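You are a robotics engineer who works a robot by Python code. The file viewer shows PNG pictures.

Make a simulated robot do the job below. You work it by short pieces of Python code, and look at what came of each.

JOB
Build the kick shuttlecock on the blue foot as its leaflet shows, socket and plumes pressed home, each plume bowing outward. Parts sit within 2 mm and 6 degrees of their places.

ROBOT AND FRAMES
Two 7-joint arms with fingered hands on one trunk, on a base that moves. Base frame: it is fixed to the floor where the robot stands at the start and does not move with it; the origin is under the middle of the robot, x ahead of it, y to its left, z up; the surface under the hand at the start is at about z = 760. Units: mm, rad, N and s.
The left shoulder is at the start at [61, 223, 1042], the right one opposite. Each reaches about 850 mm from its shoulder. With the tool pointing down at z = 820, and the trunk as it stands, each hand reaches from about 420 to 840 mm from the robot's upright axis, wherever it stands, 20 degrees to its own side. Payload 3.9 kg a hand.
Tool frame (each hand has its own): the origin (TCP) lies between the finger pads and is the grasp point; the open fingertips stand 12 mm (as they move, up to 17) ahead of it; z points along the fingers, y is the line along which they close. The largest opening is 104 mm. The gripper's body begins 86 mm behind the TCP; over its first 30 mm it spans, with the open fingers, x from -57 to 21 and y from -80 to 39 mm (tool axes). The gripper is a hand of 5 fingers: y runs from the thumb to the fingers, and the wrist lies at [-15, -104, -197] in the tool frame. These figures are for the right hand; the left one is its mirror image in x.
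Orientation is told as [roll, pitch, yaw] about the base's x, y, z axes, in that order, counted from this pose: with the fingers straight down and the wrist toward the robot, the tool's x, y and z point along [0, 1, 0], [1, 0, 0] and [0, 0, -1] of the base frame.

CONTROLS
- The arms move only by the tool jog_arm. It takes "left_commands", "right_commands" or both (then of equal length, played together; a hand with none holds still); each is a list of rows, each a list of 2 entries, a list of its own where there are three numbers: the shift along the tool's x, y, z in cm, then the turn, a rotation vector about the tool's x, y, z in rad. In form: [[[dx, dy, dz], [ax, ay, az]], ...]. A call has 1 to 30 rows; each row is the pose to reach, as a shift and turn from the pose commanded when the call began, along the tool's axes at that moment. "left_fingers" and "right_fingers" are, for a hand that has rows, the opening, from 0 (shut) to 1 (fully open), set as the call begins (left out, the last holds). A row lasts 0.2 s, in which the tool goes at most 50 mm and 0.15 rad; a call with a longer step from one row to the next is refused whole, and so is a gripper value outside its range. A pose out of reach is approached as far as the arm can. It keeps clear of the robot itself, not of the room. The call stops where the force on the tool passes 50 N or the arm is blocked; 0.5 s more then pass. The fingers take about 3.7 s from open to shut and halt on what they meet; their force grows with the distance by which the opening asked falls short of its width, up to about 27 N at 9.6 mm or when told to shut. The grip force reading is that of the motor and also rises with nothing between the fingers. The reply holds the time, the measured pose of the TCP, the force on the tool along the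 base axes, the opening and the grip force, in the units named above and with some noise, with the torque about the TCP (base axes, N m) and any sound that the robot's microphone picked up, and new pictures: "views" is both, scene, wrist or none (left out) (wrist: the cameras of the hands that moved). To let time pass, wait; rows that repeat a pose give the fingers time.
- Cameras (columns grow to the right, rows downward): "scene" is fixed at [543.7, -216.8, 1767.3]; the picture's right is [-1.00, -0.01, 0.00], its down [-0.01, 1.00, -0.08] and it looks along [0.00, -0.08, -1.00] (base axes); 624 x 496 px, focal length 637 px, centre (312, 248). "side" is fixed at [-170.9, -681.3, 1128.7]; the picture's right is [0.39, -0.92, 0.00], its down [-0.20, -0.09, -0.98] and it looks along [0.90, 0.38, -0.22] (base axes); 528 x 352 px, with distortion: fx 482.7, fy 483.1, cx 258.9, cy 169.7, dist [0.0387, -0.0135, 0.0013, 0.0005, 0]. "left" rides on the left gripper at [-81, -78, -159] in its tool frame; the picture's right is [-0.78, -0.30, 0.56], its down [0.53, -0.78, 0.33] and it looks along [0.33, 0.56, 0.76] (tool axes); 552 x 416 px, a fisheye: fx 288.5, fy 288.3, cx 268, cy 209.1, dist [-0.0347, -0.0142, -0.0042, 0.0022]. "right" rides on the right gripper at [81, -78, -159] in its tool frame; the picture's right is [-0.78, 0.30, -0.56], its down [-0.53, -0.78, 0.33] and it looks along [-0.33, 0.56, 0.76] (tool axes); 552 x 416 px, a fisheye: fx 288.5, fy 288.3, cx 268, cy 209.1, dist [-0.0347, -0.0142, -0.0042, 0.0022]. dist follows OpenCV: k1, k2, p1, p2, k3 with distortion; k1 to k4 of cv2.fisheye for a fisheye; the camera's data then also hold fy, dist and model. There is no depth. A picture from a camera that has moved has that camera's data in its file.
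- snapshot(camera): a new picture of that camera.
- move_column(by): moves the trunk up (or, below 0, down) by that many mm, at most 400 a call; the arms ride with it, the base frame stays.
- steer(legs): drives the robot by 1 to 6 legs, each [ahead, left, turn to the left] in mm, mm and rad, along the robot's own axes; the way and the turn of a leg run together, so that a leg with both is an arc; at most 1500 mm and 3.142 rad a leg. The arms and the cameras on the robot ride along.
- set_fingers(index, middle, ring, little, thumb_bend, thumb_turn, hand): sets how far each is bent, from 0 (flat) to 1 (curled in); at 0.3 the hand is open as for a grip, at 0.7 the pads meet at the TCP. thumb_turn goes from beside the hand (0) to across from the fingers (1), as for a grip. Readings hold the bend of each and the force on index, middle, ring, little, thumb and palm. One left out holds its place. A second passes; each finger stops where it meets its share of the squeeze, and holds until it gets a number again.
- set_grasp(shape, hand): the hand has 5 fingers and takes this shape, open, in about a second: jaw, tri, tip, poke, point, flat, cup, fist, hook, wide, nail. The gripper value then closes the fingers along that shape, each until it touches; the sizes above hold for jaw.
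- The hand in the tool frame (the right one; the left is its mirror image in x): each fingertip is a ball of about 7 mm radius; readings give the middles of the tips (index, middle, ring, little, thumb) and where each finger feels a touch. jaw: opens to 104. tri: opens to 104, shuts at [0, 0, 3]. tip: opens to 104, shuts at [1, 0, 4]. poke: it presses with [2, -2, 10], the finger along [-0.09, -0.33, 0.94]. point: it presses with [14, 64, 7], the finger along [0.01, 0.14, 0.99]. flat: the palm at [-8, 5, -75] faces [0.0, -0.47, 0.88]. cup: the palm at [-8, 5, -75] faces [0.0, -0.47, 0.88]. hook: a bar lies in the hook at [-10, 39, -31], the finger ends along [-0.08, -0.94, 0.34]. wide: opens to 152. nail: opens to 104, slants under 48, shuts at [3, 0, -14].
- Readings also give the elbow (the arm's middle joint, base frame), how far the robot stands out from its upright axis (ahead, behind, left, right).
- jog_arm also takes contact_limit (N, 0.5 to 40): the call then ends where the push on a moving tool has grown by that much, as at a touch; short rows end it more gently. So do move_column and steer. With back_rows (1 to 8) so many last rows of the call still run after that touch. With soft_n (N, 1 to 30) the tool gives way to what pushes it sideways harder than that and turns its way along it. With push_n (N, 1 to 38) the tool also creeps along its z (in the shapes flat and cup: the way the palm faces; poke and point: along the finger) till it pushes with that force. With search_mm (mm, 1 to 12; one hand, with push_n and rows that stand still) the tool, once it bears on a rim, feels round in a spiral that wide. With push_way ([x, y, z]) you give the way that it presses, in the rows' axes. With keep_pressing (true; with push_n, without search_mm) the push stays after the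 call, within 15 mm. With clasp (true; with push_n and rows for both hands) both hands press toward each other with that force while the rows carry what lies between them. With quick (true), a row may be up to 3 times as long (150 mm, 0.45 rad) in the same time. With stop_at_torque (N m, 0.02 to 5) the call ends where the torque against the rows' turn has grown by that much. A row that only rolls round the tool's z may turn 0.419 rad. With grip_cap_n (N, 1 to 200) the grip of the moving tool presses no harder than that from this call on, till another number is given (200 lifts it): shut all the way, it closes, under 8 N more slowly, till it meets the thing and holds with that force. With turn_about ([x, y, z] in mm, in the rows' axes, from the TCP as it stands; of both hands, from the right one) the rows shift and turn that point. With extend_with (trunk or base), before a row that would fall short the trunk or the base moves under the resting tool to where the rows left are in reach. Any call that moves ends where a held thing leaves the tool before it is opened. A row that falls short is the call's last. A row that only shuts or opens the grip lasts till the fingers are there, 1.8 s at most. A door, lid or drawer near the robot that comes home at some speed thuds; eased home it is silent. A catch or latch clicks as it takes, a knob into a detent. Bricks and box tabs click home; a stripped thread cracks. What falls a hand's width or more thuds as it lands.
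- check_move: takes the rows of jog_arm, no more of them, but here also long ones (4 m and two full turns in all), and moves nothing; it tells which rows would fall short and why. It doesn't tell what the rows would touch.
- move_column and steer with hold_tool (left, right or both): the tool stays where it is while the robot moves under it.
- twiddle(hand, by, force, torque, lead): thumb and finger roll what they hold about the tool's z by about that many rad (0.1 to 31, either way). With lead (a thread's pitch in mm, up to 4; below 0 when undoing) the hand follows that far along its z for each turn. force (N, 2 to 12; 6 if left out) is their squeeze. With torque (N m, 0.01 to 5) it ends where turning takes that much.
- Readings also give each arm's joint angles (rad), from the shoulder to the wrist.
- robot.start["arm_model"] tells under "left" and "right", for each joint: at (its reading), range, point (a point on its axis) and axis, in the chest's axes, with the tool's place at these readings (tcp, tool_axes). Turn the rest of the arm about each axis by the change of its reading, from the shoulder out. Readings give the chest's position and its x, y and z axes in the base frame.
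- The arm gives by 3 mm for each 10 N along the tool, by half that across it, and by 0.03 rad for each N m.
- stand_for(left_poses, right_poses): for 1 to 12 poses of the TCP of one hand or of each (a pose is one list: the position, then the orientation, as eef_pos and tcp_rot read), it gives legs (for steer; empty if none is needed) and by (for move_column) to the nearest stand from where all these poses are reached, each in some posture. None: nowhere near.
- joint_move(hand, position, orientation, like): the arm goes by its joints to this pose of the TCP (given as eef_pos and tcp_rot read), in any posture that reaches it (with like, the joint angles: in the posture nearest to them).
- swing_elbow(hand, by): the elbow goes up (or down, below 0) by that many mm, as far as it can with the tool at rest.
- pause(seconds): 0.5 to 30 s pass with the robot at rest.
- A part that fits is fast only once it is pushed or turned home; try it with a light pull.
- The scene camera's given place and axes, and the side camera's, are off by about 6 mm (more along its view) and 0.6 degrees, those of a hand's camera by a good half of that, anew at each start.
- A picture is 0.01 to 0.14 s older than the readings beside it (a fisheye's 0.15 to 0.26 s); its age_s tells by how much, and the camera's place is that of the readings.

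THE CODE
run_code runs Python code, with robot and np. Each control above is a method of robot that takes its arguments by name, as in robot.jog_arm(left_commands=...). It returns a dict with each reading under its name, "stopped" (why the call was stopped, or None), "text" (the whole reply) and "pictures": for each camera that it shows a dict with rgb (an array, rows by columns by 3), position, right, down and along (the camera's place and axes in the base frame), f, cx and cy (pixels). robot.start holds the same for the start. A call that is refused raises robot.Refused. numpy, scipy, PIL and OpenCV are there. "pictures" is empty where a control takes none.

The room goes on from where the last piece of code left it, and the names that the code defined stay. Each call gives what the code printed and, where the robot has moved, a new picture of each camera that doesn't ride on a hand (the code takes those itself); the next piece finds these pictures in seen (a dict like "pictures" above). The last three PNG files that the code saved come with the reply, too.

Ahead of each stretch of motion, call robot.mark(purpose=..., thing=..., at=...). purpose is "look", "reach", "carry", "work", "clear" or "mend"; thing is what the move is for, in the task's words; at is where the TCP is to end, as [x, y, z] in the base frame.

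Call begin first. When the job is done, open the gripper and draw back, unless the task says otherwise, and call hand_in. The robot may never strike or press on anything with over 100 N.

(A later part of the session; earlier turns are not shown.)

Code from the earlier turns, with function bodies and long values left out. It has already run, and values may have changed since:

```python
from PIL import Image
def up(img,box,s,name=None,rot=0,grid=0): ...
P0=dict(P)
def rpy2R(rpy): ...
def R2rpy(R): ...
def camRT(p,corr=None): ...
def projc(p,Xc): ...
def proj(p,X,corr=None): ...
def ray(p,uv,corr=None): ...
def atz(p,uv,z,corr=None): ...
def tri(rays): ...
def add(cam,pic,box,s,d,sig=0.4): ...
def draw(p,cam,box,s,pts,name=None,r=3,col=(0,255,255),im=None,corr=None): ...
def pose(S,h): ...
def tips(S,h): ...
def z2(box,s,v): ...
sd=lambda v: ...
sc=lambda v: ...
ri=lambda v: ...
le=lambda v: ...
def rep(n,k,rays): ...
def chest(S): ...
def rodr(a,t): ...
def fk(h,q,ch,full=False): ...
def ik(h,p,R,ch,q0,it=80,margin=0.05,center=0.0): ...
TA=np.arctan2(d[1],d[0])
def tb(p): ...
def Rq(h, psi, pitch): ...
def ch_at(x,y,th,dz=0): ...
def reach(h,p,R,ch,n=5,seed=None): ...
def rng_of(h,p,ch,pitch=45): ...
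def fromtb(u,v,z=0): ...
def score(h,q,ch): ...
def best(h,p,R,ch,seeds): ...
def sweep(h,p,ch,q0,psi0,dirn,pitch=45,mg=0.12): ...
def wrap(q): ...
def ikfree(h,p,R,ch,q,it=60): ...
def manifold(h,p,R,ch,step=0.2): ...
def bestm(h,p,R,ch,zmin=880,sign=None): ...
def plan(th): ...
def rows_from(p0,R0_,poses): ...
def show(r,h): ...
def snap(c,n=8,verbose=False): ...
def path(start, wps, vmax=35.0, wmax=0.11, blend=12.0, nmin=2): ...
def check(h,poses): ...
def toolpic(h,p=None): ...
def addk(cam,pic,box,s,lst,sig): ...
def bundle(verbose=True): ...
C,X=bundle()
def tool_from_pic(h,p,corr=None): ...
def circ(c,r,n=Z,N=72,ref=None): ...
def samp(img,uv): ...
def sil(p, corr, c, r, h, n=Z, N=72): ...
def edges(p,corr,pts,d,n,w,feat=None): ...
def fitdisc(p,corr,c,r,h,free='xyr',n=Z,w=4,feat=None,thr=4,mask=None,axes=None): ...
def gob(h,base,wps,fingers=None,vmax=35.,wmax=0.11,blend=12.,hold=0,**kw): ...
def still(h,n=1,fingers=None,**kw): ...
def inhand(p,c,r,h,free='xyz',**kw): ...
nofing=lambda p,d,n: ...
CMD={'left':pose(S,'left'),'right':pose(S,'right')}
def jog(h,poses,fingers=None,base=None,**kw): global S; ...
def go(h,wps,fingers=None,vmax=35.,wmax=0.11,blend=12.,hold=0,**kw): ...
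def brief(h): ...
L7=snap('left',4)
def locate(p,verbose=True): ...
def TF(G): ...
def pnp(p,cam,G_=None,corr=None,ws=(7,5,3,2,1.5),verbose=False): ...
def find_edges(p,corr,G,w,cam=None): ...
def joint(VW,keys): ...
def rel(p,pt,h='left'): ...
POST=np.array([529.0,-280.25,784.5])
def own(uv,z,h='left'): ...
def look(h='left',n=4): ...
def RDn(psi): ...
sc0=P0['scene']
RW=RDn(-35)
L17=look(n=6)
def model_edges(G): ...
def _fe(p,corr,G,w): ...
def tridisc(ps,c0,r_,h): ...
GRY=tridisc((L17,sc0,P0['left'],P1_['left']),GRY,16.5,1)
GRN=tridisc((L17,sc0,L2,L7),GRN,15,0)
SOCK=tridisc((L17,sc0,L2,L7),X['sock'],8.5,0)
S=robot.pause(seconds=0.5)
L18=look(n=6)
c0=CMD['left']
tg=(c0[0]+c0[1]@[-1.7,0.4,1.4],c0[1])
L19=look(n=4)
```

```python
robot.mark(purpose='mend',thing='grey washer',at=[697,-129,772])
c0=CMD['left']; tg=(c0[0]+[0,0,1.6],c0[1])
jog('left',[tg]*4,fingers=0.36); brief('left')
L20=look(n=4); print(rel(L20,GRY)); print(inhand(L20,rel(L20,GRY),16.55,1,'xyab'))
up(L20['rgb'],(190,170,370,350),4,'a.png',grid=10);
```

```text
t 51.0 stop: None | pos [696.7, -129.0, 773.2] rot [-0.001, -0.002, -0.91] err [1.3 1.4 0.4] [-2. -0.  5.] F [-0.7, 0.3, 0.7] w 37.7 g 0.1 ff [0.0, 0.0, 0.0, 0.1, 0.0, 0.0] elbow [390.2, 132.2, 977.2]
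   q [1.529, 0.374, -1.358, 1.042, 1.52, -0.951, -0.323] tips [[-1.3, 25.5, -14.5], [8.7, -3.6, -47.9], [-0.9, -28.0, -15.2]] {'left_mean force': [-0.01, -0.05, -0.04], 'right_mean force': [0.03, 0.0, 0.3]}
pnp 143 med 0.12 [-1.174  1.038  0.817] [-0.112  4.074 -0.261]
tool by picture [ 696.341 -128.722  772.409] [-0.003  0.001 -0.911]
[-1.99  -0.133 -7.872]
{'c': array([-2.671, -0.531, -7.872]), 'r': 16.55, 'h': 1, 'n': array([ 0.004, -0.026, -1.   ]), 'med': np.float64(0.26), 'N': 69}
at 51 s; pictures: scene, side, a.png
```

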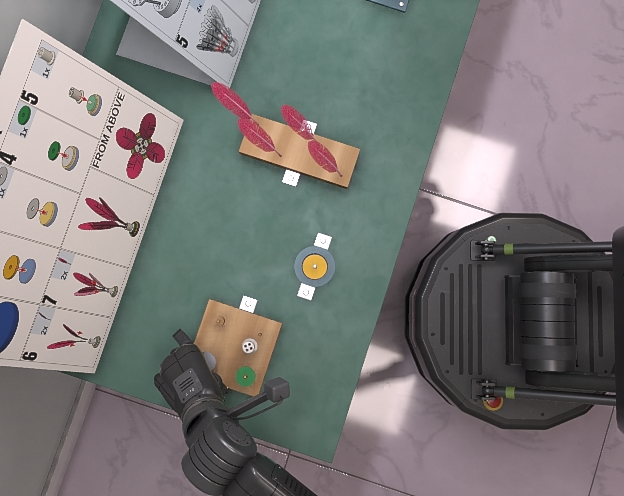

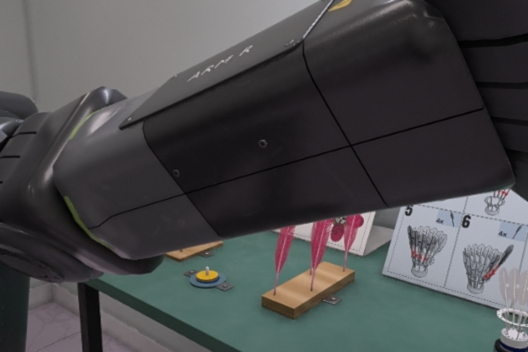

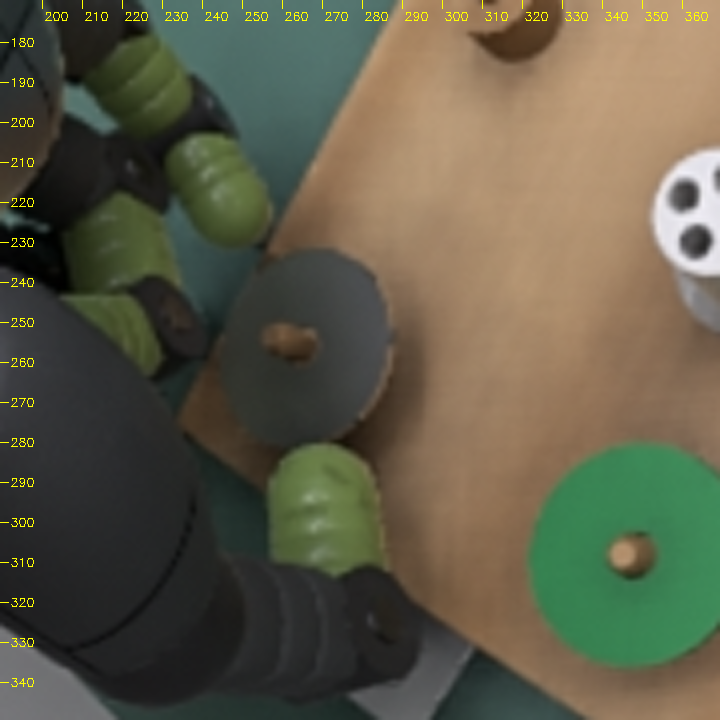

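```python
c0=CMD['left']; tg=(c0[0]+c0[1]@[-0.4,0.3,0.4],c0[1])
jog('left',[tg]*6,fingers=0.0,grip_cap_n=4); brief('left')
L21=look(n=4); print(rel(L21,GRY)); print(inhand(L21,rel(L21,GRY),16.55,1,'xyab'))
up(L21['rgb'],(190,170,370,350),4,'a.png',grid=10);
```

```text
t 53.0 stop: None | pos [696.6, -130.8, 774.0] rot [-0.001, -0.002, -0.91] err [1.3 0.1 1.6] [-2. -0.  5.] F [-0.3, 0.3, 1.3] w 26.3 g 3.9 ff [4.9, 0.0, 0.0, 0.1, 4.5, 0.1] elbow [387.2, 131.8, 974.5]
   q [1.529, 0.372, -1.36, 1.042, 1.518, -0.951, -0.321] tips [[-1.9, 19.2, -12.3], [9.1, -4.3, -55.3], [-2.5, -21.9, -14.7]] {'left_mean force': [0.26, -0.29, 0.78], 'left_touch': [[0.1, 15.6, -8.5], None, None, None, [-2.8, -16.9, -8.3]], 'right_mean force': [0.32, 0.09, 0.14]}
pnp 142 med 0.12 [-0.788 -0.095  0.267] [-0.29   4.231 -1.349]
tool by picture [ 696.092 -129.352  772.318] [-0.004  0.001 -0.911]
[-1.409 -0.474 -7.965]
{'c': array([-1.877, -1.418, -7.965]), 'r': 16.55, 'h': 1, 'n': array([ 0.022, -0.026, -0.999]), 'med': np.float64(0.28), 'N': 60}
at 53 s; pictures: scene, side, a.png
```

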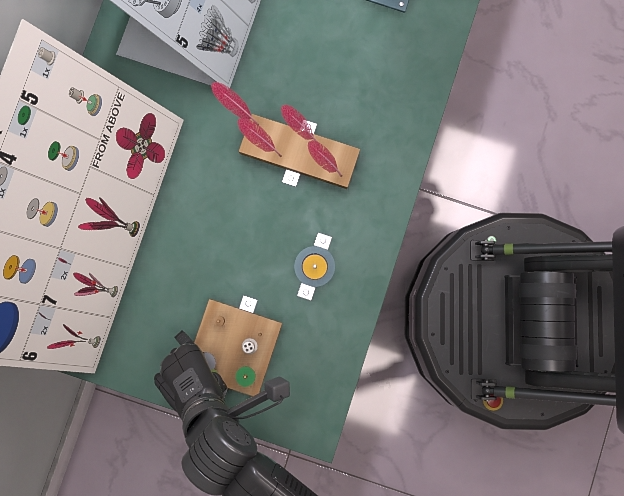

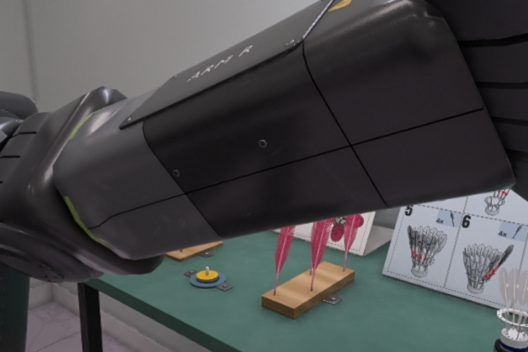

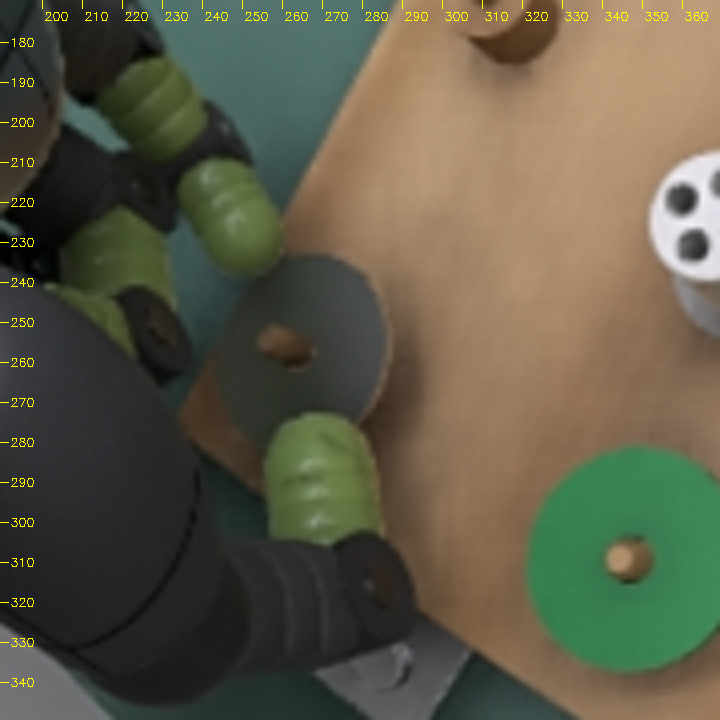

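```python
robot.mark(purpose='carry',thing='grey washer',at=[530,-280,765])
c0=CMD['left']
tg=POST+[0,0,4.5]-RW@[-1.9,-1.2,-6.7]+[0,-0.8,0]
ps=[(c0[0]+[0,0,dz],c0[1]) for dz in (1.5,4,7,11,17)]
ps+=path(ps[-1],[(c0[0]+[-8,-7,28],RW),(tg+[8,7,17],RW),(tg,RW)],vmax=24,blend=6)[1:]
jog('left',ps+[ps[-1]]*2); brief('left')
L22=look(n=6); print(rel(L22,POST)); print(inhand(L22,[-1.9,-1.2,-8],16.55,1,'xyab'))
up(L22['rgb'],(190,170,370,350),5,'a.png',grid=10)
up(snap('side',3)['rgb'],(160,230,260,300),8,'b.png');
```

```text
t 56.7 stop: None | pos [531.8, -281.5, 782.1] rot [-0.001, -0.001, -0.909] err [ 0.6 -0.7 -0.2] [-1.  0.  6.] F [-0.4, -0.5, 0.1] w 25.4 g 4.3 ff [4.2, 0.0, 0.0, 0.0, 4.2, 0.1] elbow [397.1, 105.7, 979.0]
   q [1.548, 0.29, -1.51, 1.662, 1.059, -1.016, 0.546] tips [[-1.9, 19.2, -12.3], [9.1, -4.3, -55.3], [-0.6, -22.0, -15.7]] {'left_mean force': [0.55, -0.25, -0.32], 'left_touch': [[1.0, 16.7, -6.7], None, None, None, [-3.6, -17.1, -6.7]], 'right_mean force': [-0.12, -0.14, 0.09]}
pnp 155 med 0.08 [-0.801 -0.477  1.687] [ 1.426  2.615 -1.791]
tool by picture [ 531.54  -280.885  782.567] [-0.003 -0.001 -0.912]
[-1.624 -2.055 -1.931]
{'c': array([-1.555, -1.795, -8.   ]), 'r': 16.55, 'h': 1, 'n': array([ 0.009,  0.003, -1.   ]), 'med': np.float64(0.19), 'N': 63}
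at 57 s; pictures: scene, side, a.png, b.png
```

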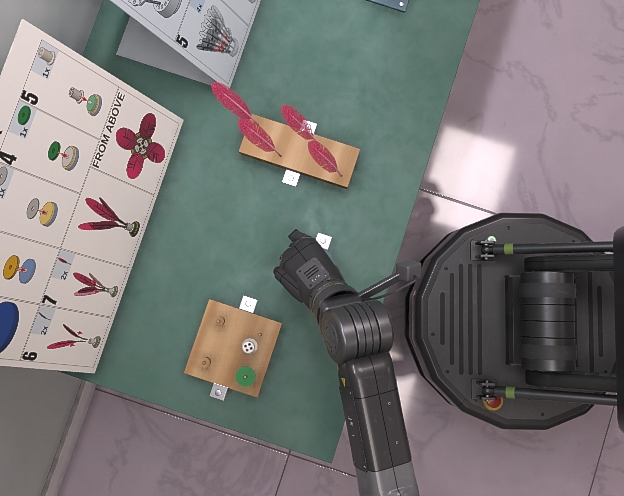

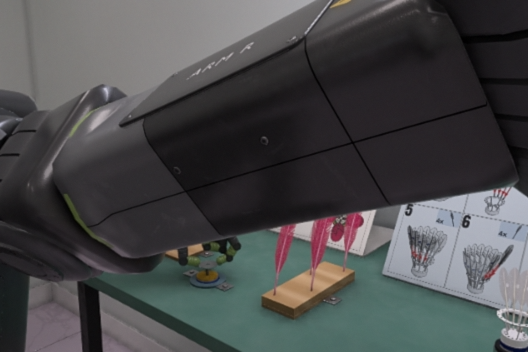

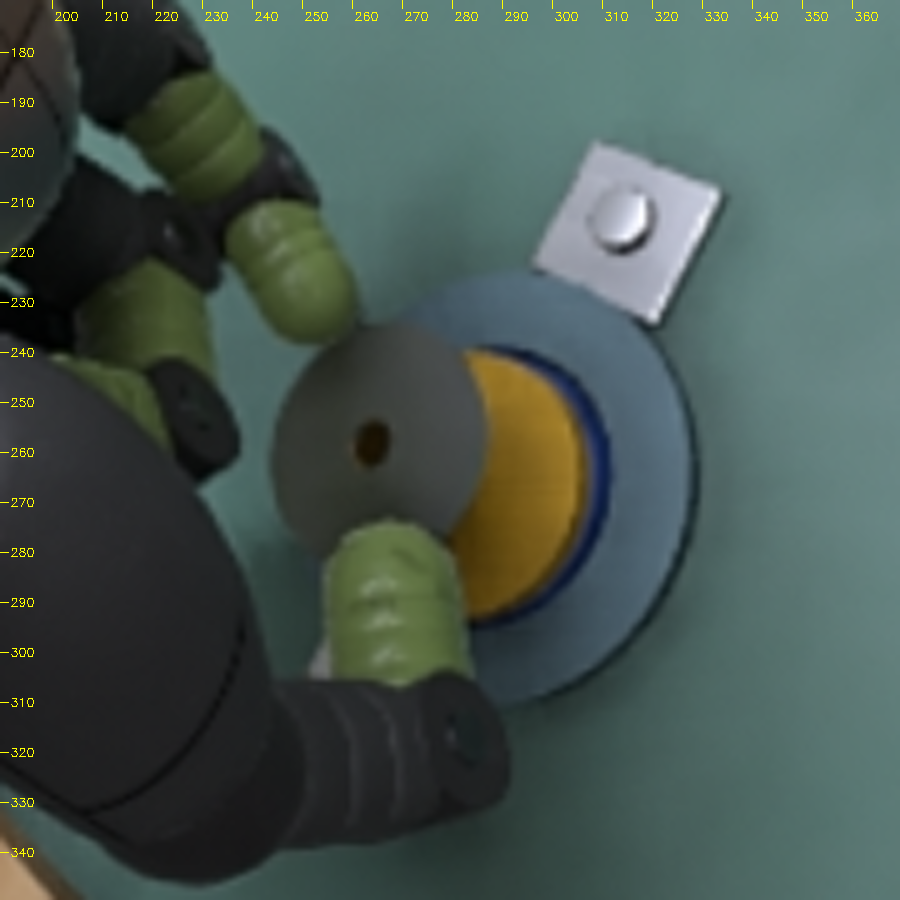

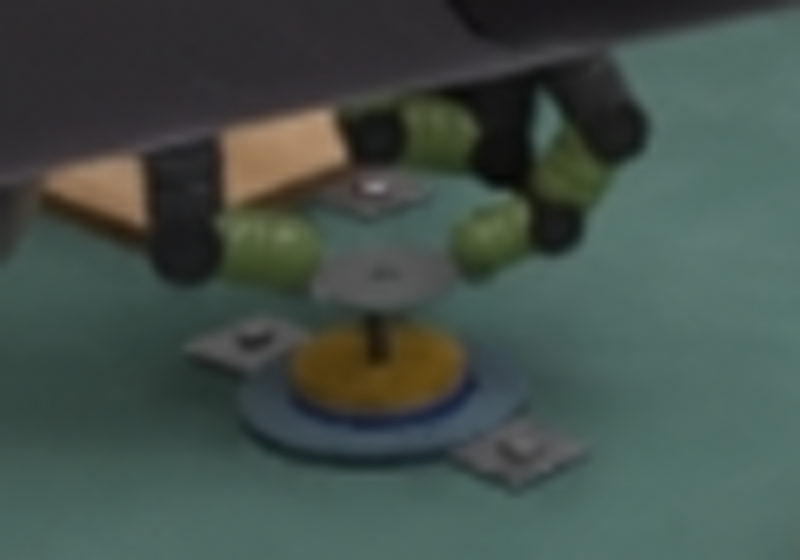

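```python
yf=lambda I:(I[...,0]-I[...,2])*0.6
for p in (L21,L22):
    print(fitdisc(p,p['corr'],[529,-280,769.3],19.05,3.7,'xy',w=3,feat=yf,thr=4,mask=(lambda q,d,n:n) if p is L22 else None))
pts=np.r_[[POST],[POST-[0,0,15]],circ(POST-[0,0,15.2],19,N=24)[0],circ(POST-[0,0,19],20,N=24)[0]]
a=draw(L21,'left',(460,40,545,125),8,pts,r=1.5,corr=L21['corr'])
b=draw(L22,'left',(240,220,325,305),8,pts,r=1.5,corr=L22['corr'])
Image.fromarray(np.hstack([a,b])).save('a.png')
SD=snap('side',4)
a=draw(P0['side'],'side',(180,255,235,295),12,pts,r=1.5,corr=P0['side']['corr'])
b=draw(SD,'side',(180,255,235,295),12,pts,r=1.5,corr=P0['side']['corr'])
Image.fromarray(np.hstack([a,b])).save('b.png')
```

```text
{'c': array([ 528.284, -280.147,  769.3  ]), 'r': 19.05, 'h': 3.7, 'n': array([0., 0., 1.]), 'med': np.float64(0.3), 'N': 72}
{'c': array([ 529.599, -279.171,  769.3  ]), 'r': 19.05, 'h': 3.7, 'n': array([0., 0., 1.]), 'med': np.float64(0.1), 'N': 30}
at 57 s; pictures: a.png, b.png
```

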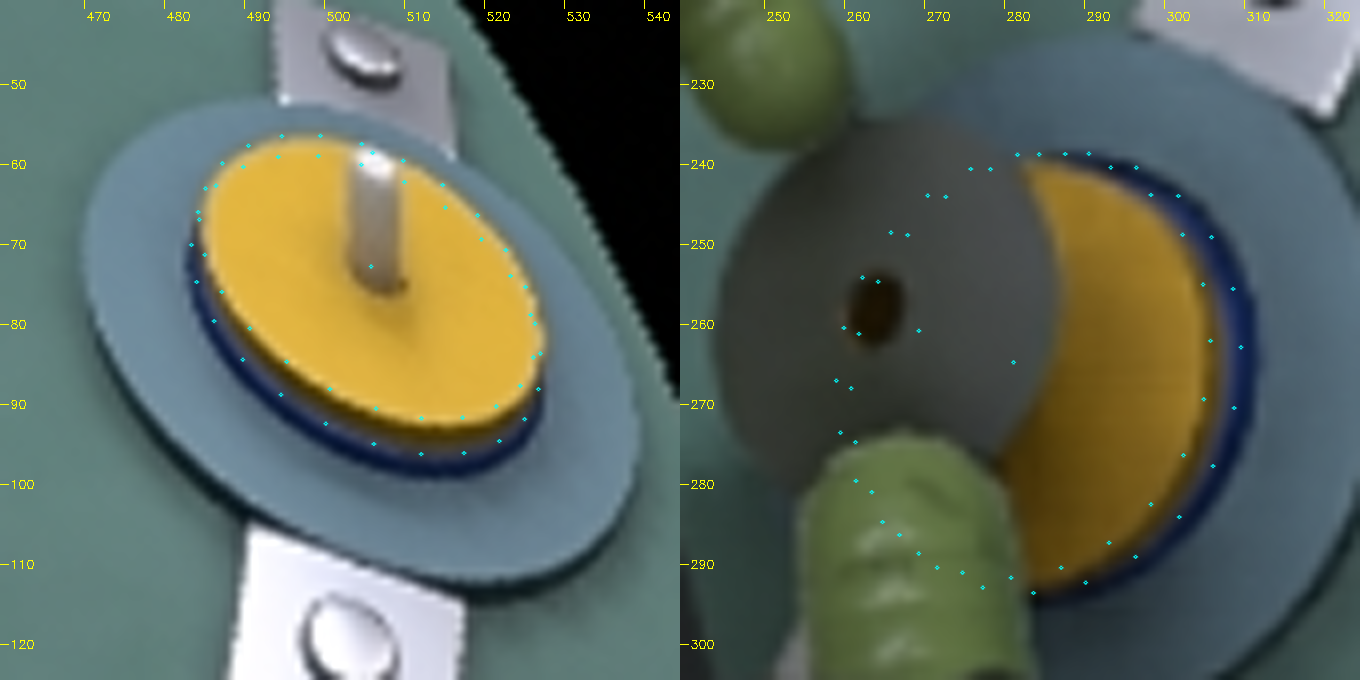

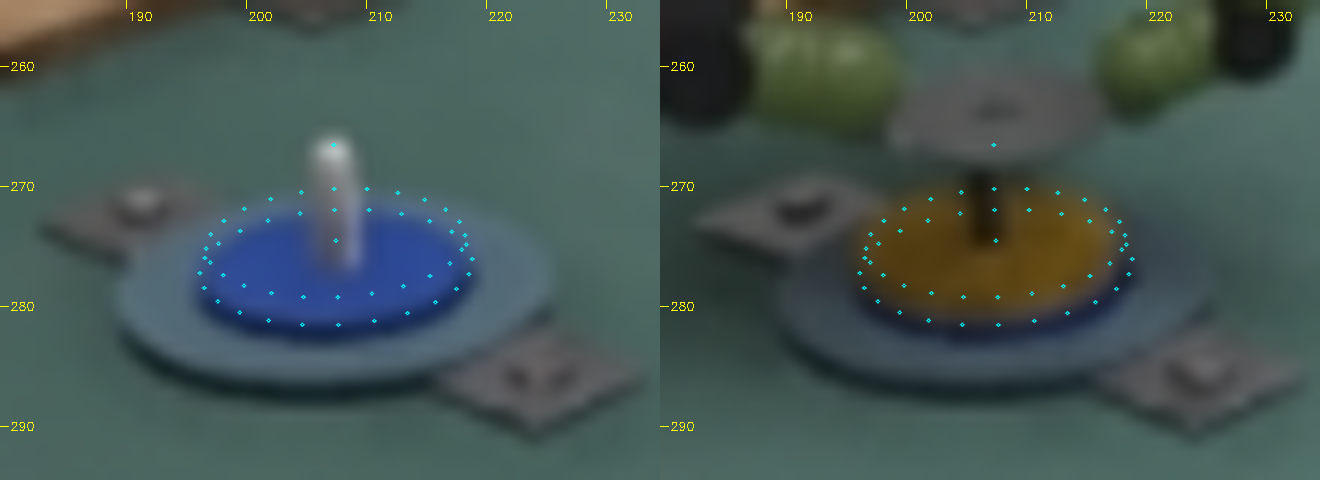

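```python
POST=np.array([528.8,-279.5,784.5])
b=tool_from_pic('left',L22); d=POST-(b[0]+b[1]@[-1.6,-1.7,-8]); print(d)
c0=CMD['left']
ps=[(c0[0]+[d[0],d[1],-dz],c0[1]) for dz in (1.5,3.5,5.5,7.5,10,13,16,18,18)]
jog('left',ps,contact_limit=2); brief('left')
L23=look(n=4); print(rel(L23,POST))
up(L23['rgb'],(190,170,370,350),4,'a.png',grid=10);
```

```text
[-0.447  1.002 -6.069]
t 58.7 stop: None | pos [530.8, -279.0, 765.8] rot [0.001, -0.002, -0.91] err [0.  0.8 1.5] [-1. -2.  5.] F [-0.1, 0.0, 1.1] w 25.4 g 4.4 ff [5.5, 0.0, 0.0, 0.0, 4.0, 0.0] elbow [393.9, 105.9, 971.2]
   q [1.517, 0.295, -1.524, 1.658, 1.026, -0.991, 0.548] tips [[-2.8, 19.7, -13.2], [9.1, -4.3, -55.3], [-2.2, -22.1, -14.8]] {'left_touch': [[0.0, 15.1, -7.0], None, None, None, [-4.3, -17.2, -6.7]]}
pnp 153 med 0.07 [-0.054 -0.456  0.675] [ 0.223  2.46  -1.336]
tool by picture [ 530.285 -278.803  764.93 ] [-0.002 -0.002 -0.912]
[ -1.643  -0.325 -19.567]
at 59 s; pictures: scene, side, a.png
```

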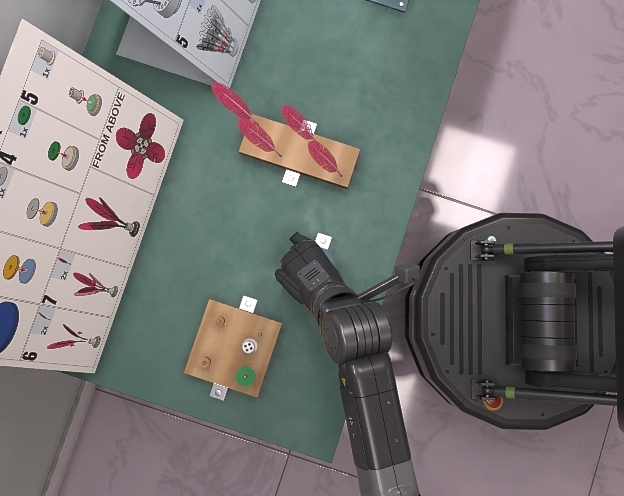

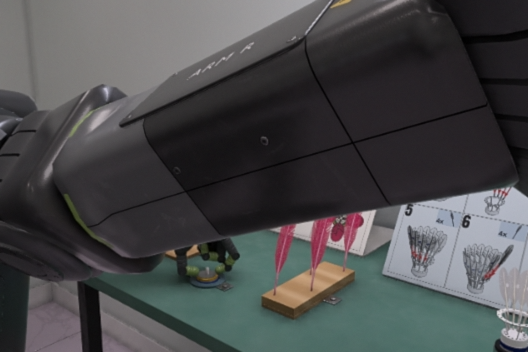

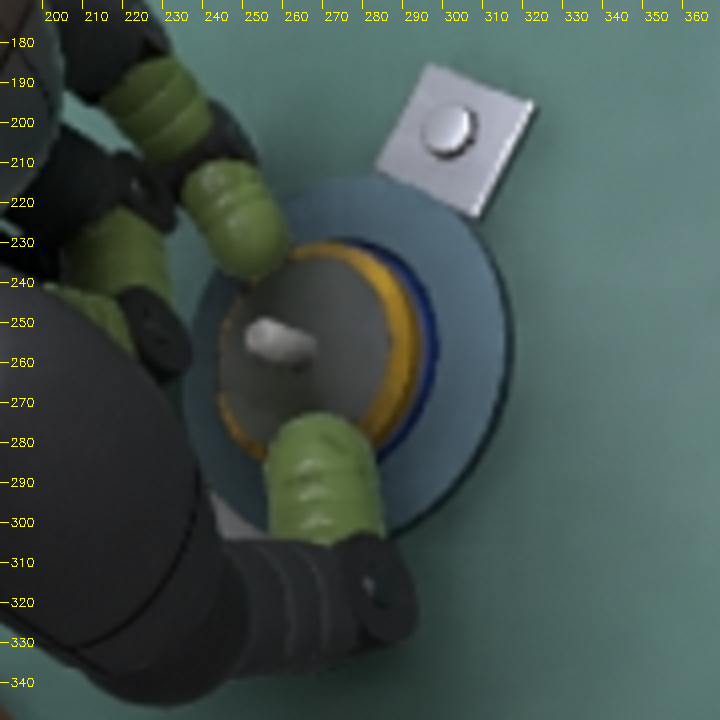

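```python
robot.mark(purpose='clear',thing='grey washer',at=[530,-279,795])
c0=CMD['left']
jog('left',[c0]*3+[(c0[0]+[0,0,3],RW)],fingers=0.39)
robot.mark(purpose='reach',thing='green disc',at=[633,-110,773])
tg=GRN-RW@[-1.7,-1.1,-10.1]-[0.6,1.0,0]
go('left',[(c0[0]+[0,0,42],RW),(tg+[-4,-6,36],RW),(tg+[0,0,20],RW),(tg,RW)],vmax=28,blend=7,hold=2); brief('left')
L24=look(n=6); print(rel(L24,GRN)); print(inhand(L24,rel(L24,GRN),15.0,0,'xy'),inhand(L24,rel(L24,GRN),15.0,3.5,'xyzh'))
SC=snap('scene',3); SD=snap('side',3)
up(L24['rgb'],(190,170,420,380),4,'a.png',grid=10)
Image.fromarray(np.hstack([draw(SD,'side',(180,255,235,295),12,[POST],r=1.5,corr=P0['side']['corr']),draw(SC,'scene',(294,246,334,286),12,[POST],r=1.5,corr=sc0['corr'])])).save('b.png')
```

```text
t 63.8 stop: None | pos [631.8, -111.8, 774.3] rot [0.001, -0.002, -0.91] err [-1.1 -0.6  1.5] [-1. -2.  5.] F [0.0, -0.2, 0.0] w 42.0 g 0.1 ff [0.0, 0.1, 0.0, 0.1, 0.0, 0.0] elbow [361.7, 192.7, 975.8]
   q [1.51, 0.581, -1.408, 1.435, 1.421, -0.923, -0.087] tips [[-0.9, 28.7, -13.9], [9.1, -3.9, -46.8], [-0.3, -27.4, -14.6]] {'left_mean force': [0.14, -0.32, 0.27], 'right_mean force': [0.01, 0.27, -0.05]}
pnp 137 med 0.13 [-0.394  0.589  0.324] [-0.363  4.659 -1.342]
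tool by picture [ 631.36  -111.275  773.696] [-0.003  0.002 -0.911]
[ 0.68  -0.658 -9.165]
{'c': array([ 0.849, -0.808, -9.165]), 'r': 15.0, 'h': 0, 'n': array([ 0.,  0., -1.]), 'med': np.float64(0.19), 'N': 69} {'c': array([ 1.718, -0.044, -7.97 ]), 'r': 15.0, 'h': np.float64(4.34), 'n': array([ 0.,  0., -1.]), 'med': np.float64(0.19), 'N': 65}
at 64 s; pictures: scene, side, a.png, b.png
```

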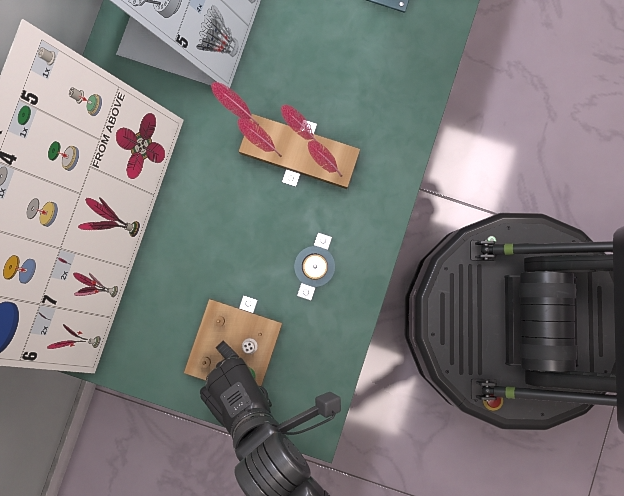

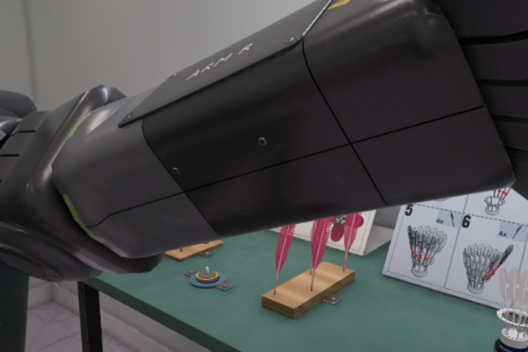

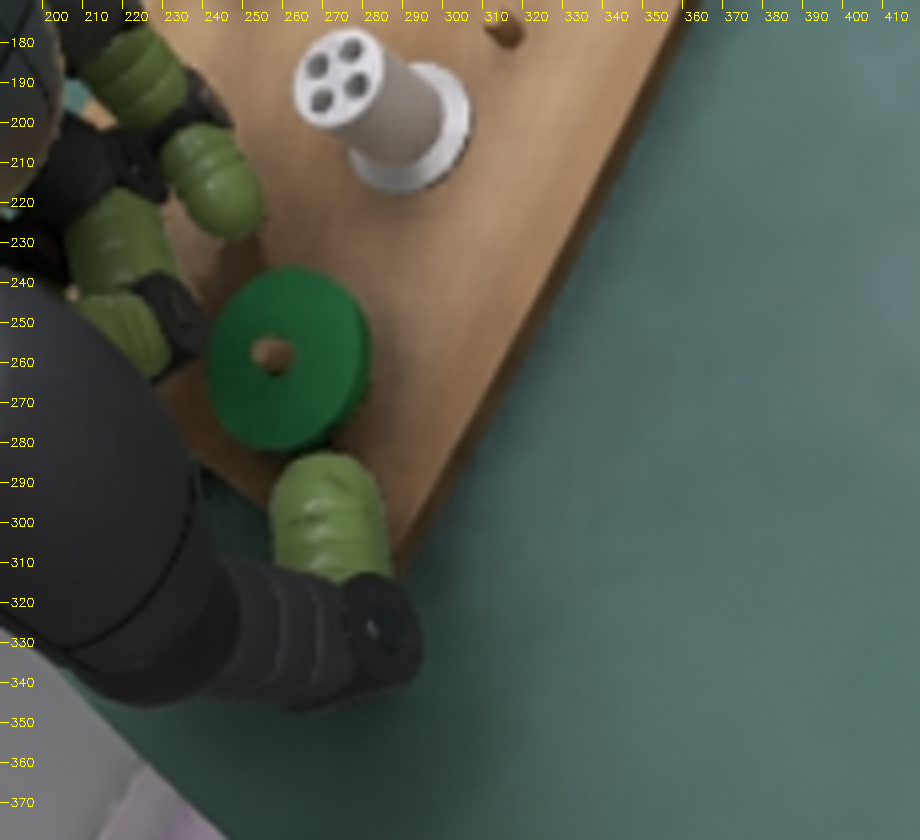

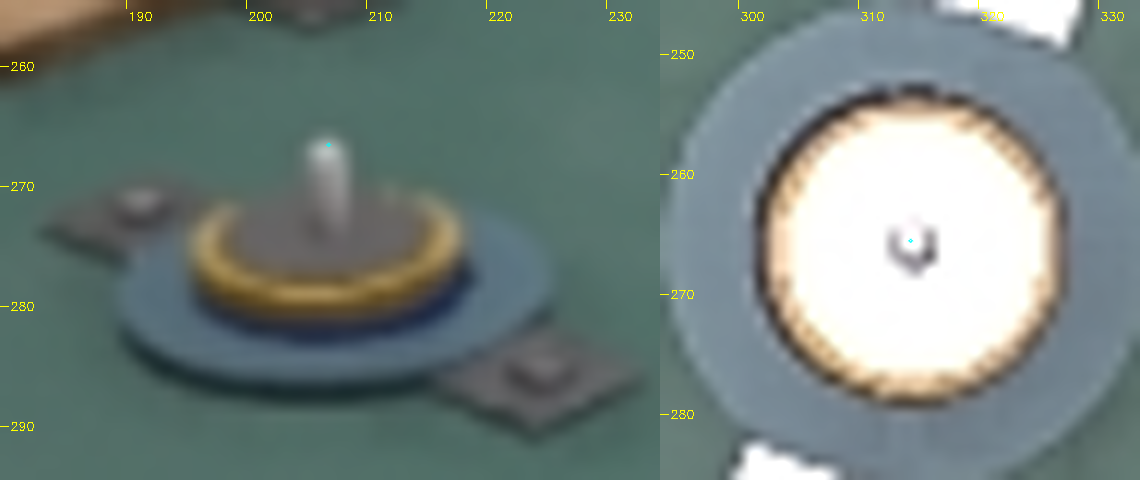

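```python
c0=CMD['left']; tg=(c0[0]+c0[1]@[2.5,0.4,0.4],c0[1])
jog('left',[tg]*7,fingers=0.0,grip_cap_n=4); brief('left')
L25=look(n=4); print(rel(L25,GRN)); print(inhand(L25,rel(L25,GRN),15,3.7,'xyab'))
up(L25['rgb'],(190,170,370,350),4,'a.png',grid=10);
```

```text
t 65.6 stop: None | pos [633.7, -110.7, 774.4] rot [0.001, -0.002, -0.91] err [-1.5 -0.7  2. ] [-1. -2.  5.] F [1.2, -0.5, 2.1] w 23.9 g 3.7 ff [5.0, 0.0, 0.0, 0.1, 4.8, 0.0] elbow [361.9, 192.4, 977.1]
   q [1.508, 0.579, -1.407, 1.422, 1.428, -0.923, -0.101] tips [[-1.9, 19.0, -12.7], [9.7, -4.6, -54.2], [-1.9, -21.6, -14.8]] {'left_mean force': [0.41, -0.17, 1.18], 'left_touch': [[0.2, 14.0, -7.4], None, None, None, [-2.5, -14.9, -9.2]], 'right_mean force': [0.02, 0.13, 0.0]}
pnp 145 med 0.07 [-0.297  0.334  0.839] [-0.765  2.571 -0.605]
tool by picture [ 633.338 -109.366  773.531] [-0.003  0.001 -0.911]
[-2.048 -0.358 -9.324]
{'c': array([-1.959, -1.123, -9.324]), 'r': 15, 'h': 3.7, 'n': array([-0.003, -0.018, -1.   ]), 'med': np.float64(0.11), 'N': 66}
at 66 s; pictures: scene, side, a.png
```

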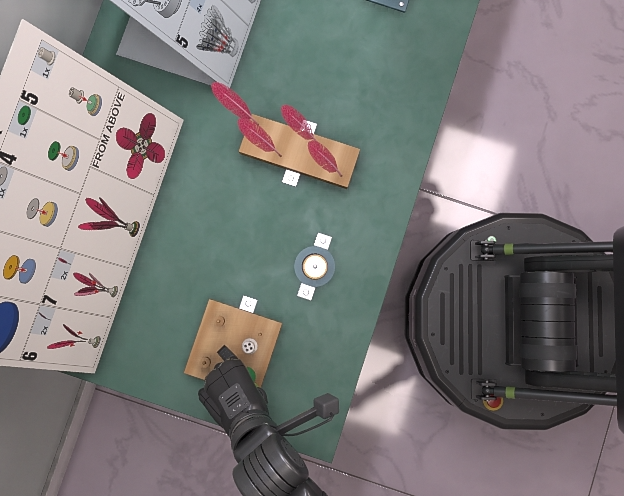

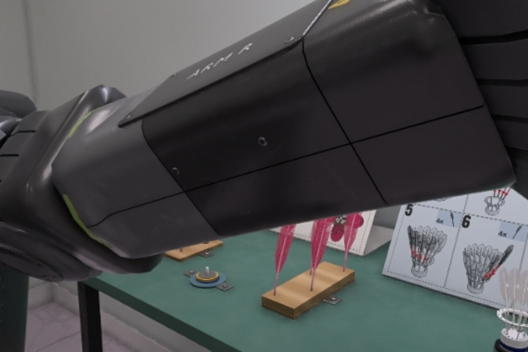

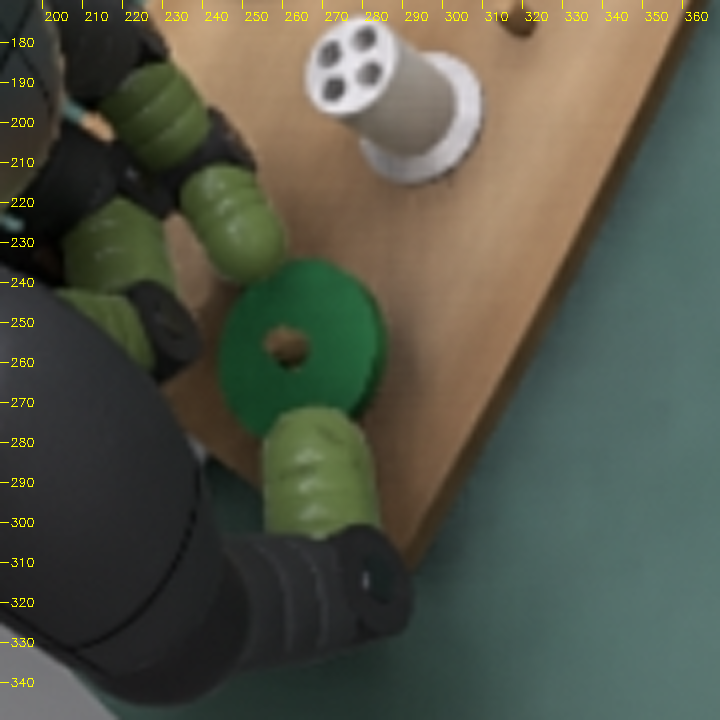

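```python
robot.mark(purpose='carry',thing='green disc',at=[530,-279,767])
c0=CMD['left']
tg=POST+[0,0,4.0]-RW@[-1.9,-1.3,-5.6]+[0,-0.4,0]
ps=[(c0[0]+[0,0,dz],c0[1]) for dz in (1.5,4,7,11,17)]
ps+=path(ps[-1],[(c0[0]+[-4,-6,31],RW),(tg+[6,10,18],RW),(tg,RW)],vmax=24,blend=5)
jog('left',ps+[ps[-1]]*2); brief('left')
L26=look(n=6); print(rel(L26,POST)); f=inhand(L26,[-1.9,-1.2,-9.3],15,3.7,'xyab'); print(f)
up(L26['rgb'],(190,170,370,350),4,'a.png',grid=10)
b=tool_from_pic('left',L26)
draw(snap('side',3),'side',(180,250,235,295),12,[POST,b[0]+b[1]@f['c']],'b.png',r=1.5,corr=P0['side']['corr']);
```

```text
t 69.5 stop: None | pos [532.7, -279.9, 781.8] rot [0.001, -0.002, -0.91] err [ 1.6 -0.1 -1.1] [-1. -2.  5.] F [0.4, 0.2, 0.0] w 23.1 g 3.9 ff [4.3, 0.0, 0.1, 0.0, 4.3, 0.0] elbow [398.4, 107.5, 978.8]
   q [1.55, 0.295, -1.517, 1.663, 1.063, -1.009, 0.545] tips [[-3.4, 18.3, -13.3], [8.8, -2.5, -55.1], [-1.9, -21.6, -14.8]] {'left_mean force': [0.6, 0.15, 0.17], 'left_touch': [[-1.1, 13.9, -8.3], None, None, None, [-2.3, -15.4, -8.4]], 'right_mean force': [-0.17, 0.05, 0.09]}
pnp 157 med 0.09 [-0.594 -0.018  0.235] [-0.934  3.99  -0.535]
tool by picture [ 531.488 -278.687  781.437] [-0.003  0.    -0.912]
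[-2.631 -1.003 -3.056]
{'c': array([-2.642, -1.016, -9.3  ]), 'r': 15, 'h': 3.7, 'n': array([-0.033,  0.024, -0.999]), 'med': np.float64(0.17), 'N': 66}
at 70 s; pictures: scene, side, a.png, b.png
```

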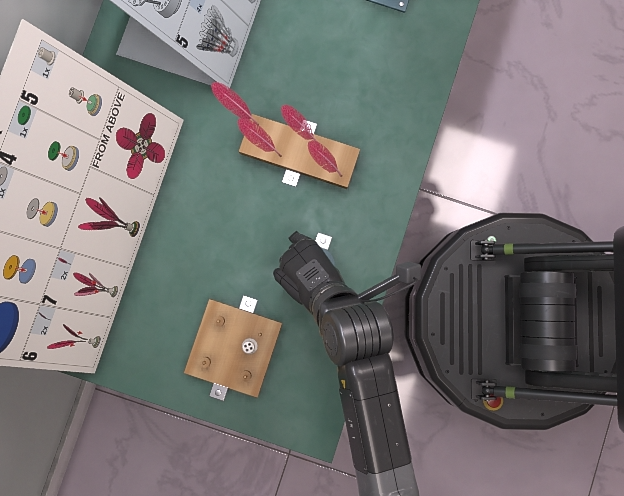

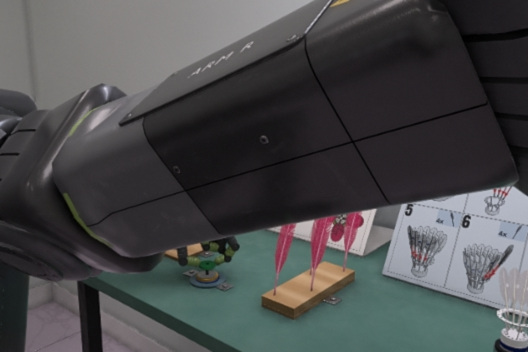

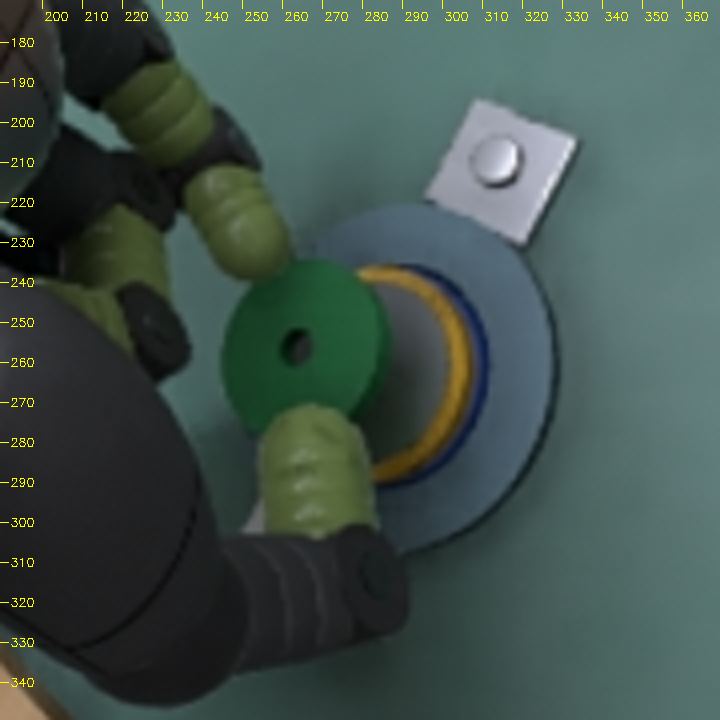

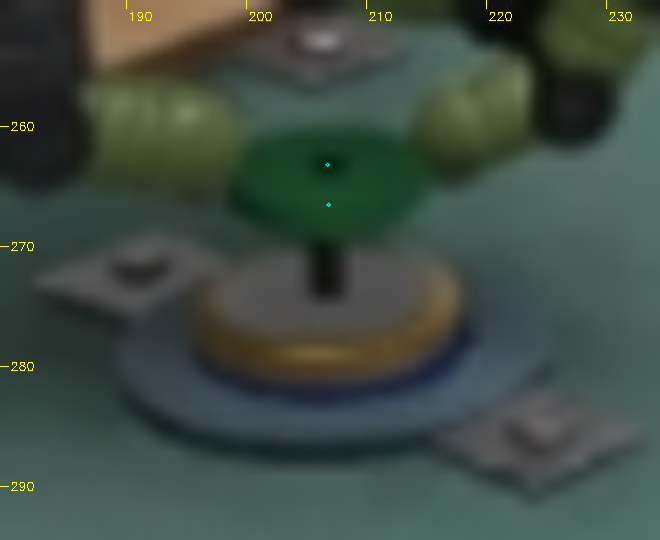

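```python
c0=CMD['left']
ps=[(c0[0]+[0.2,0,-dz],c0[1]) for dz in (1.5,3.5,5.5,8,11,14,16.5,16.5)]
jog('left',ps,contact_limit=2.5); brief('left')
L27=look(n=4); print(rel(L27,POST))
up(L27['rgb'],(190,170,370,350),4,'a.png',grid=10)
if rel(L27,POST)[2]<-16:
    robot.mark(purpose='clear',thing='green disc',at=[545,-262,815])
    c0=CMD['left']
    ps=[c0]*3+[(c0[0]+[0,0,3],RW)]
    ps+=path(ps[-1],[(c0[0]+[0,0,30],RW),(c0[0]+[14,17,52],RW)],vmax=20,blend=6)
    jog('left',ps,fingers=0.45); brief('left')
def holes(p,c,w=3.0,rh=4.6,a0=None,corr=None):
    # fit yaw, ring radius and centre of the four holes from darkness
    corr=p['corr'] if corr is None else corr
    off=np.vstack([[0,0,0],circ([0,0,0],0.8,N=6)[0],circ([0,0,0],1.5,N=10)[0]]); ring=circ([0,0,0],2.9,N=16)[0]
    def pts(x): 
        a=TA+x[2]+np.arange(4)*np.pi/2; return c+[x[0],x[1],0]+x[3]*np.c_[np.cos(a),np.sin(a),0*a]
    def cost(x):
        H=pts(x); return samp(p['rgb'],proj(p,(H[:,None]+off).reshape(-1,3),corr)).mean()-samp(p['rgb'],proj(p,(H[:,None]+ring).reshape(-1,3),corr)).mean()
    from scipy.optimize import minimize
    a=min(np.radians(np.arange(-45,45,3)),key=lambda a:cost([0,0,a,rh]))
    x0=np.array([0,0,a,rh]); s=minimize(cost,x0,method='Nelder-Mead',options=dict(initial_simplex=np.vstack([x0,x0+np.diag([.3,.3,.05,.3])])))
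    return s.x,pts(s.x)
for p in (L18,L21,L7,sc0): 
    x,H=holes(p,SOCK); print(x[:2],np.degrees(x[2]).round(1),x[3].round(2))
x,H=holes(L21,SOCK)
for h_ in H: print(fitdisc(L21,L21['corr'],h_,2.3,0,'xyr',w=1.5)['r'],end=' ')
up(L21['rgb'],(345,200,405,260),12,'b.png');
```

```text
t 71.3 stop: None | pos [531.5, -278.9, 767.1] rot [0.001, -0.002, -0.91] err [0.2 0.9 0.7] [-1. -2.  5.] F [0.1, -0.1, -1.0] w 23.1 g 3.7 ff [4.3, 0.1, 0.1, 0.0, 4.3, 0.1] elbow [394.3, 105.8, 972.1]
   q [1.524, 0.295, -1.527, 1.653, 1.035, -0.988, 0.545] tips [[-3.4, 18.3, -13.3], [8.8, -2.5, -55.1], [-1.9, -21.6, -14.8]] {'left_touch': [[-0.8, 13.6, -8.4], None, None, None, [-2.6, -14.7, -7.9]]}
pnp 156 med 0.08 [-0.905  0.576  0.345] [ 2.126  3.427 -0.743]
tool by picture [ 531.508 -278.542  767.077] [-0.003 -0.001 -0.913]
[ -2.785  -0.879 -17.415]
t 74.4 stop: None | pos [546.1, -262.5, 819.2] rot [-0.002, -0.002, -0.909] err [0.8 0.3 0.8] [-3.  0.  6.] F [-0.7, 0.5, -0.5] w 46.9 g 0.1 ff [0.0, 0.1, 0.0, 0.0, 0.0, 0.1] elbow [395.7, 117.4, 1001.6]
   q [1.62, 0.335, -1.477, 1.66, 1.169, -1.042, 0.478] tips [[-1.4, 30.5, -14.0], [8.6, -4.2, -47.1], [-0.5, -32.6, -14.3]] {}
[ 0.022 -0.121] -4.0 4.62
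[ 0.07 -0.09] -3.5 4.59
[-0.193  0.101] -3.4 4.58
[-0.073 -0.066] -4.2 4.56
2.13 2.13 2.22 2.17
at 74 s; pictures: scene, side, a.png, b.png
```

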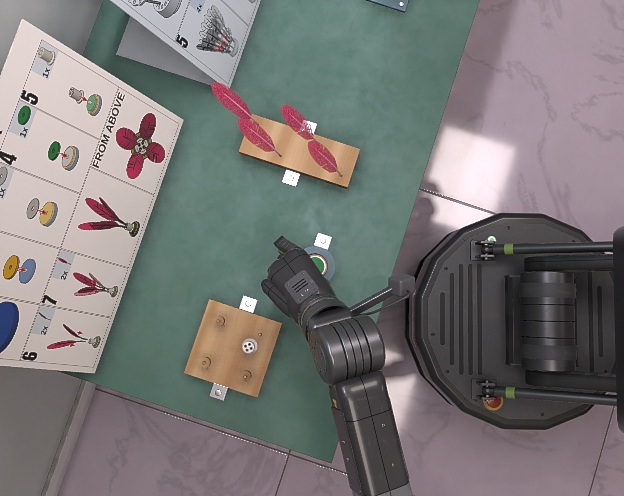

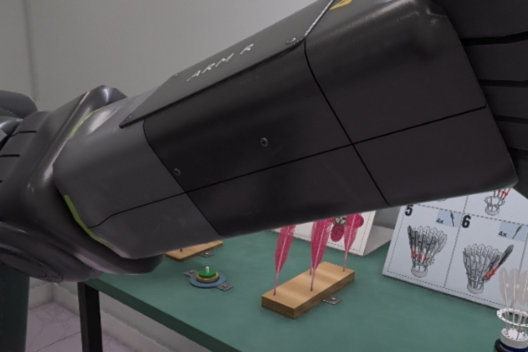

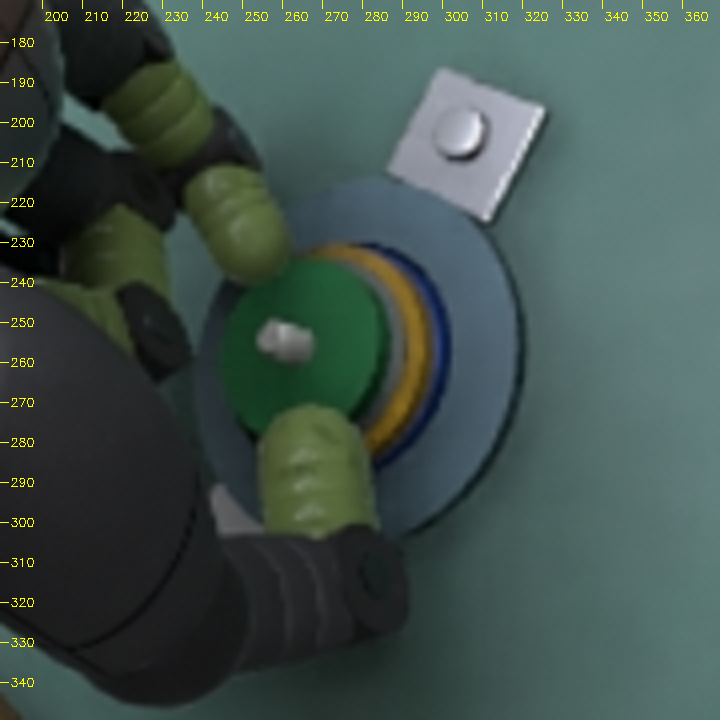

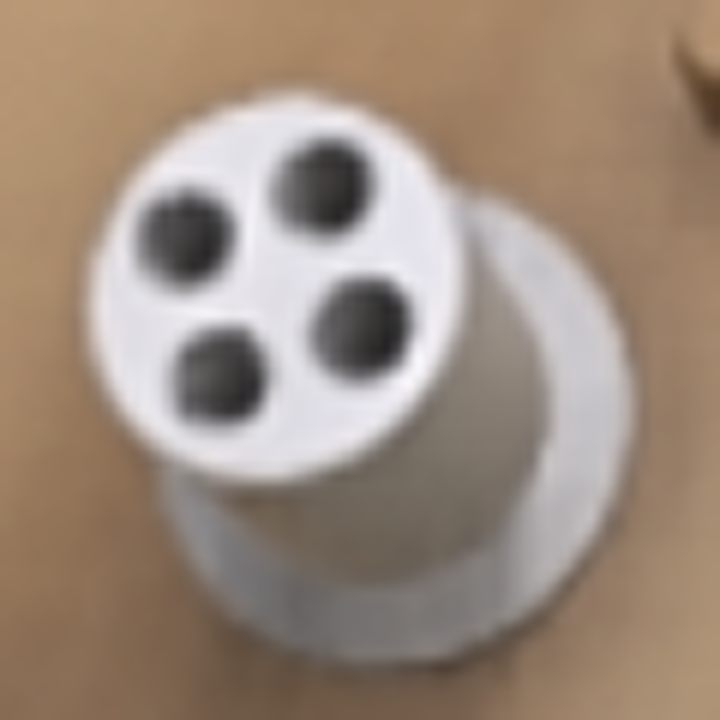

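```python
robot.mark(purpose='reach',thing='socket',at=[627,-154,781])
S=robot.set_grasp(shape='tri',hand='left')
tg=np.array([SOCK[0],SOCK[1],780.8])-RW@[0,1.3,0]+[0.7,-0.3,0]
go('left',[(tg+[-5,-7,36],RW),(tg+[0,0,22],RW),(tg,RW)],fingers=0.32,vmax=18,blend=6,hold=2); brief('left')
L28=look(n=6); print(rel(L28,SOCK)); print(inhand(L28,rel(L28,SOCK),8.5,0,'xy',w=3))
SC=snap('scene',3); SD=snap('side',3)
up(L28['rgb'],(190,170,420,380),4,'a.png',grid=10)
pts=np.r_[[POST],circ([POST[0],POST[1],774.3],15,N=16)[0]]
Image.fromarray(np.hstack([draw(SD,'side',(180,255,235,295),12,pts,r=1.5,corr=P0['side']['corr']),draw(SC,'scene',(294,246,334,286),12,pts,r=1.5,corr=sc0['corr'])])).save('b.png')
u_=proj(L28,POST,L28['corr'])[0].astype(int); draw(L28,'left',(u_[0]-50,u_[1]-40,min(u_[0]+50,552),u_[1]+60),8,pts,'c.png',r=1.5,corr=L28['corr']);
```

```text
t 78.5 stop: None | pos [626.3, -153.8, 780.6] rot [-0.002, -0.002, -0.911] err [-1.1  0.3 -0.2] [-3.  0.  4.] F [-0.5, 0.2, 0.0] w 31.7 g 0.1 ff [0.0, 0.1, 0.0, 0.1, 0.2, 0.0] elbow [376.3, 169.7, 982.8]
   q [1.531, 0.496, -1.431, 1.428, 1.368, -0.929, 0.012] tips [[-9.0, 23.8, 4.4], [8.9, 23.8, 3.7], [-0.2, -23.5, 3.3]] {'left_mean force': [-0.12, -0.02, -0.1], 'right_mean force': [-0.37, -0.08, 0.18]}
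pnp 155 med 0.13 [-1.389 -0.203  1.778] [0.371 6.81  0.035]
tool by picture [ 627.142 -152.947  779.477] [-0.005  0.001 -0.912]
[ -0.976   1.709 -12.23 ]
{'c': array([ -1.165,   1.671, -12.23 ]), 'r': 8.5, 'h': 0, 'n': array([ 0.,  0., -1.]), 'med': np.float64(0.15), 'N': 70}
at 78 s; pictures: scene, side, a.png, b.png, c.png
```

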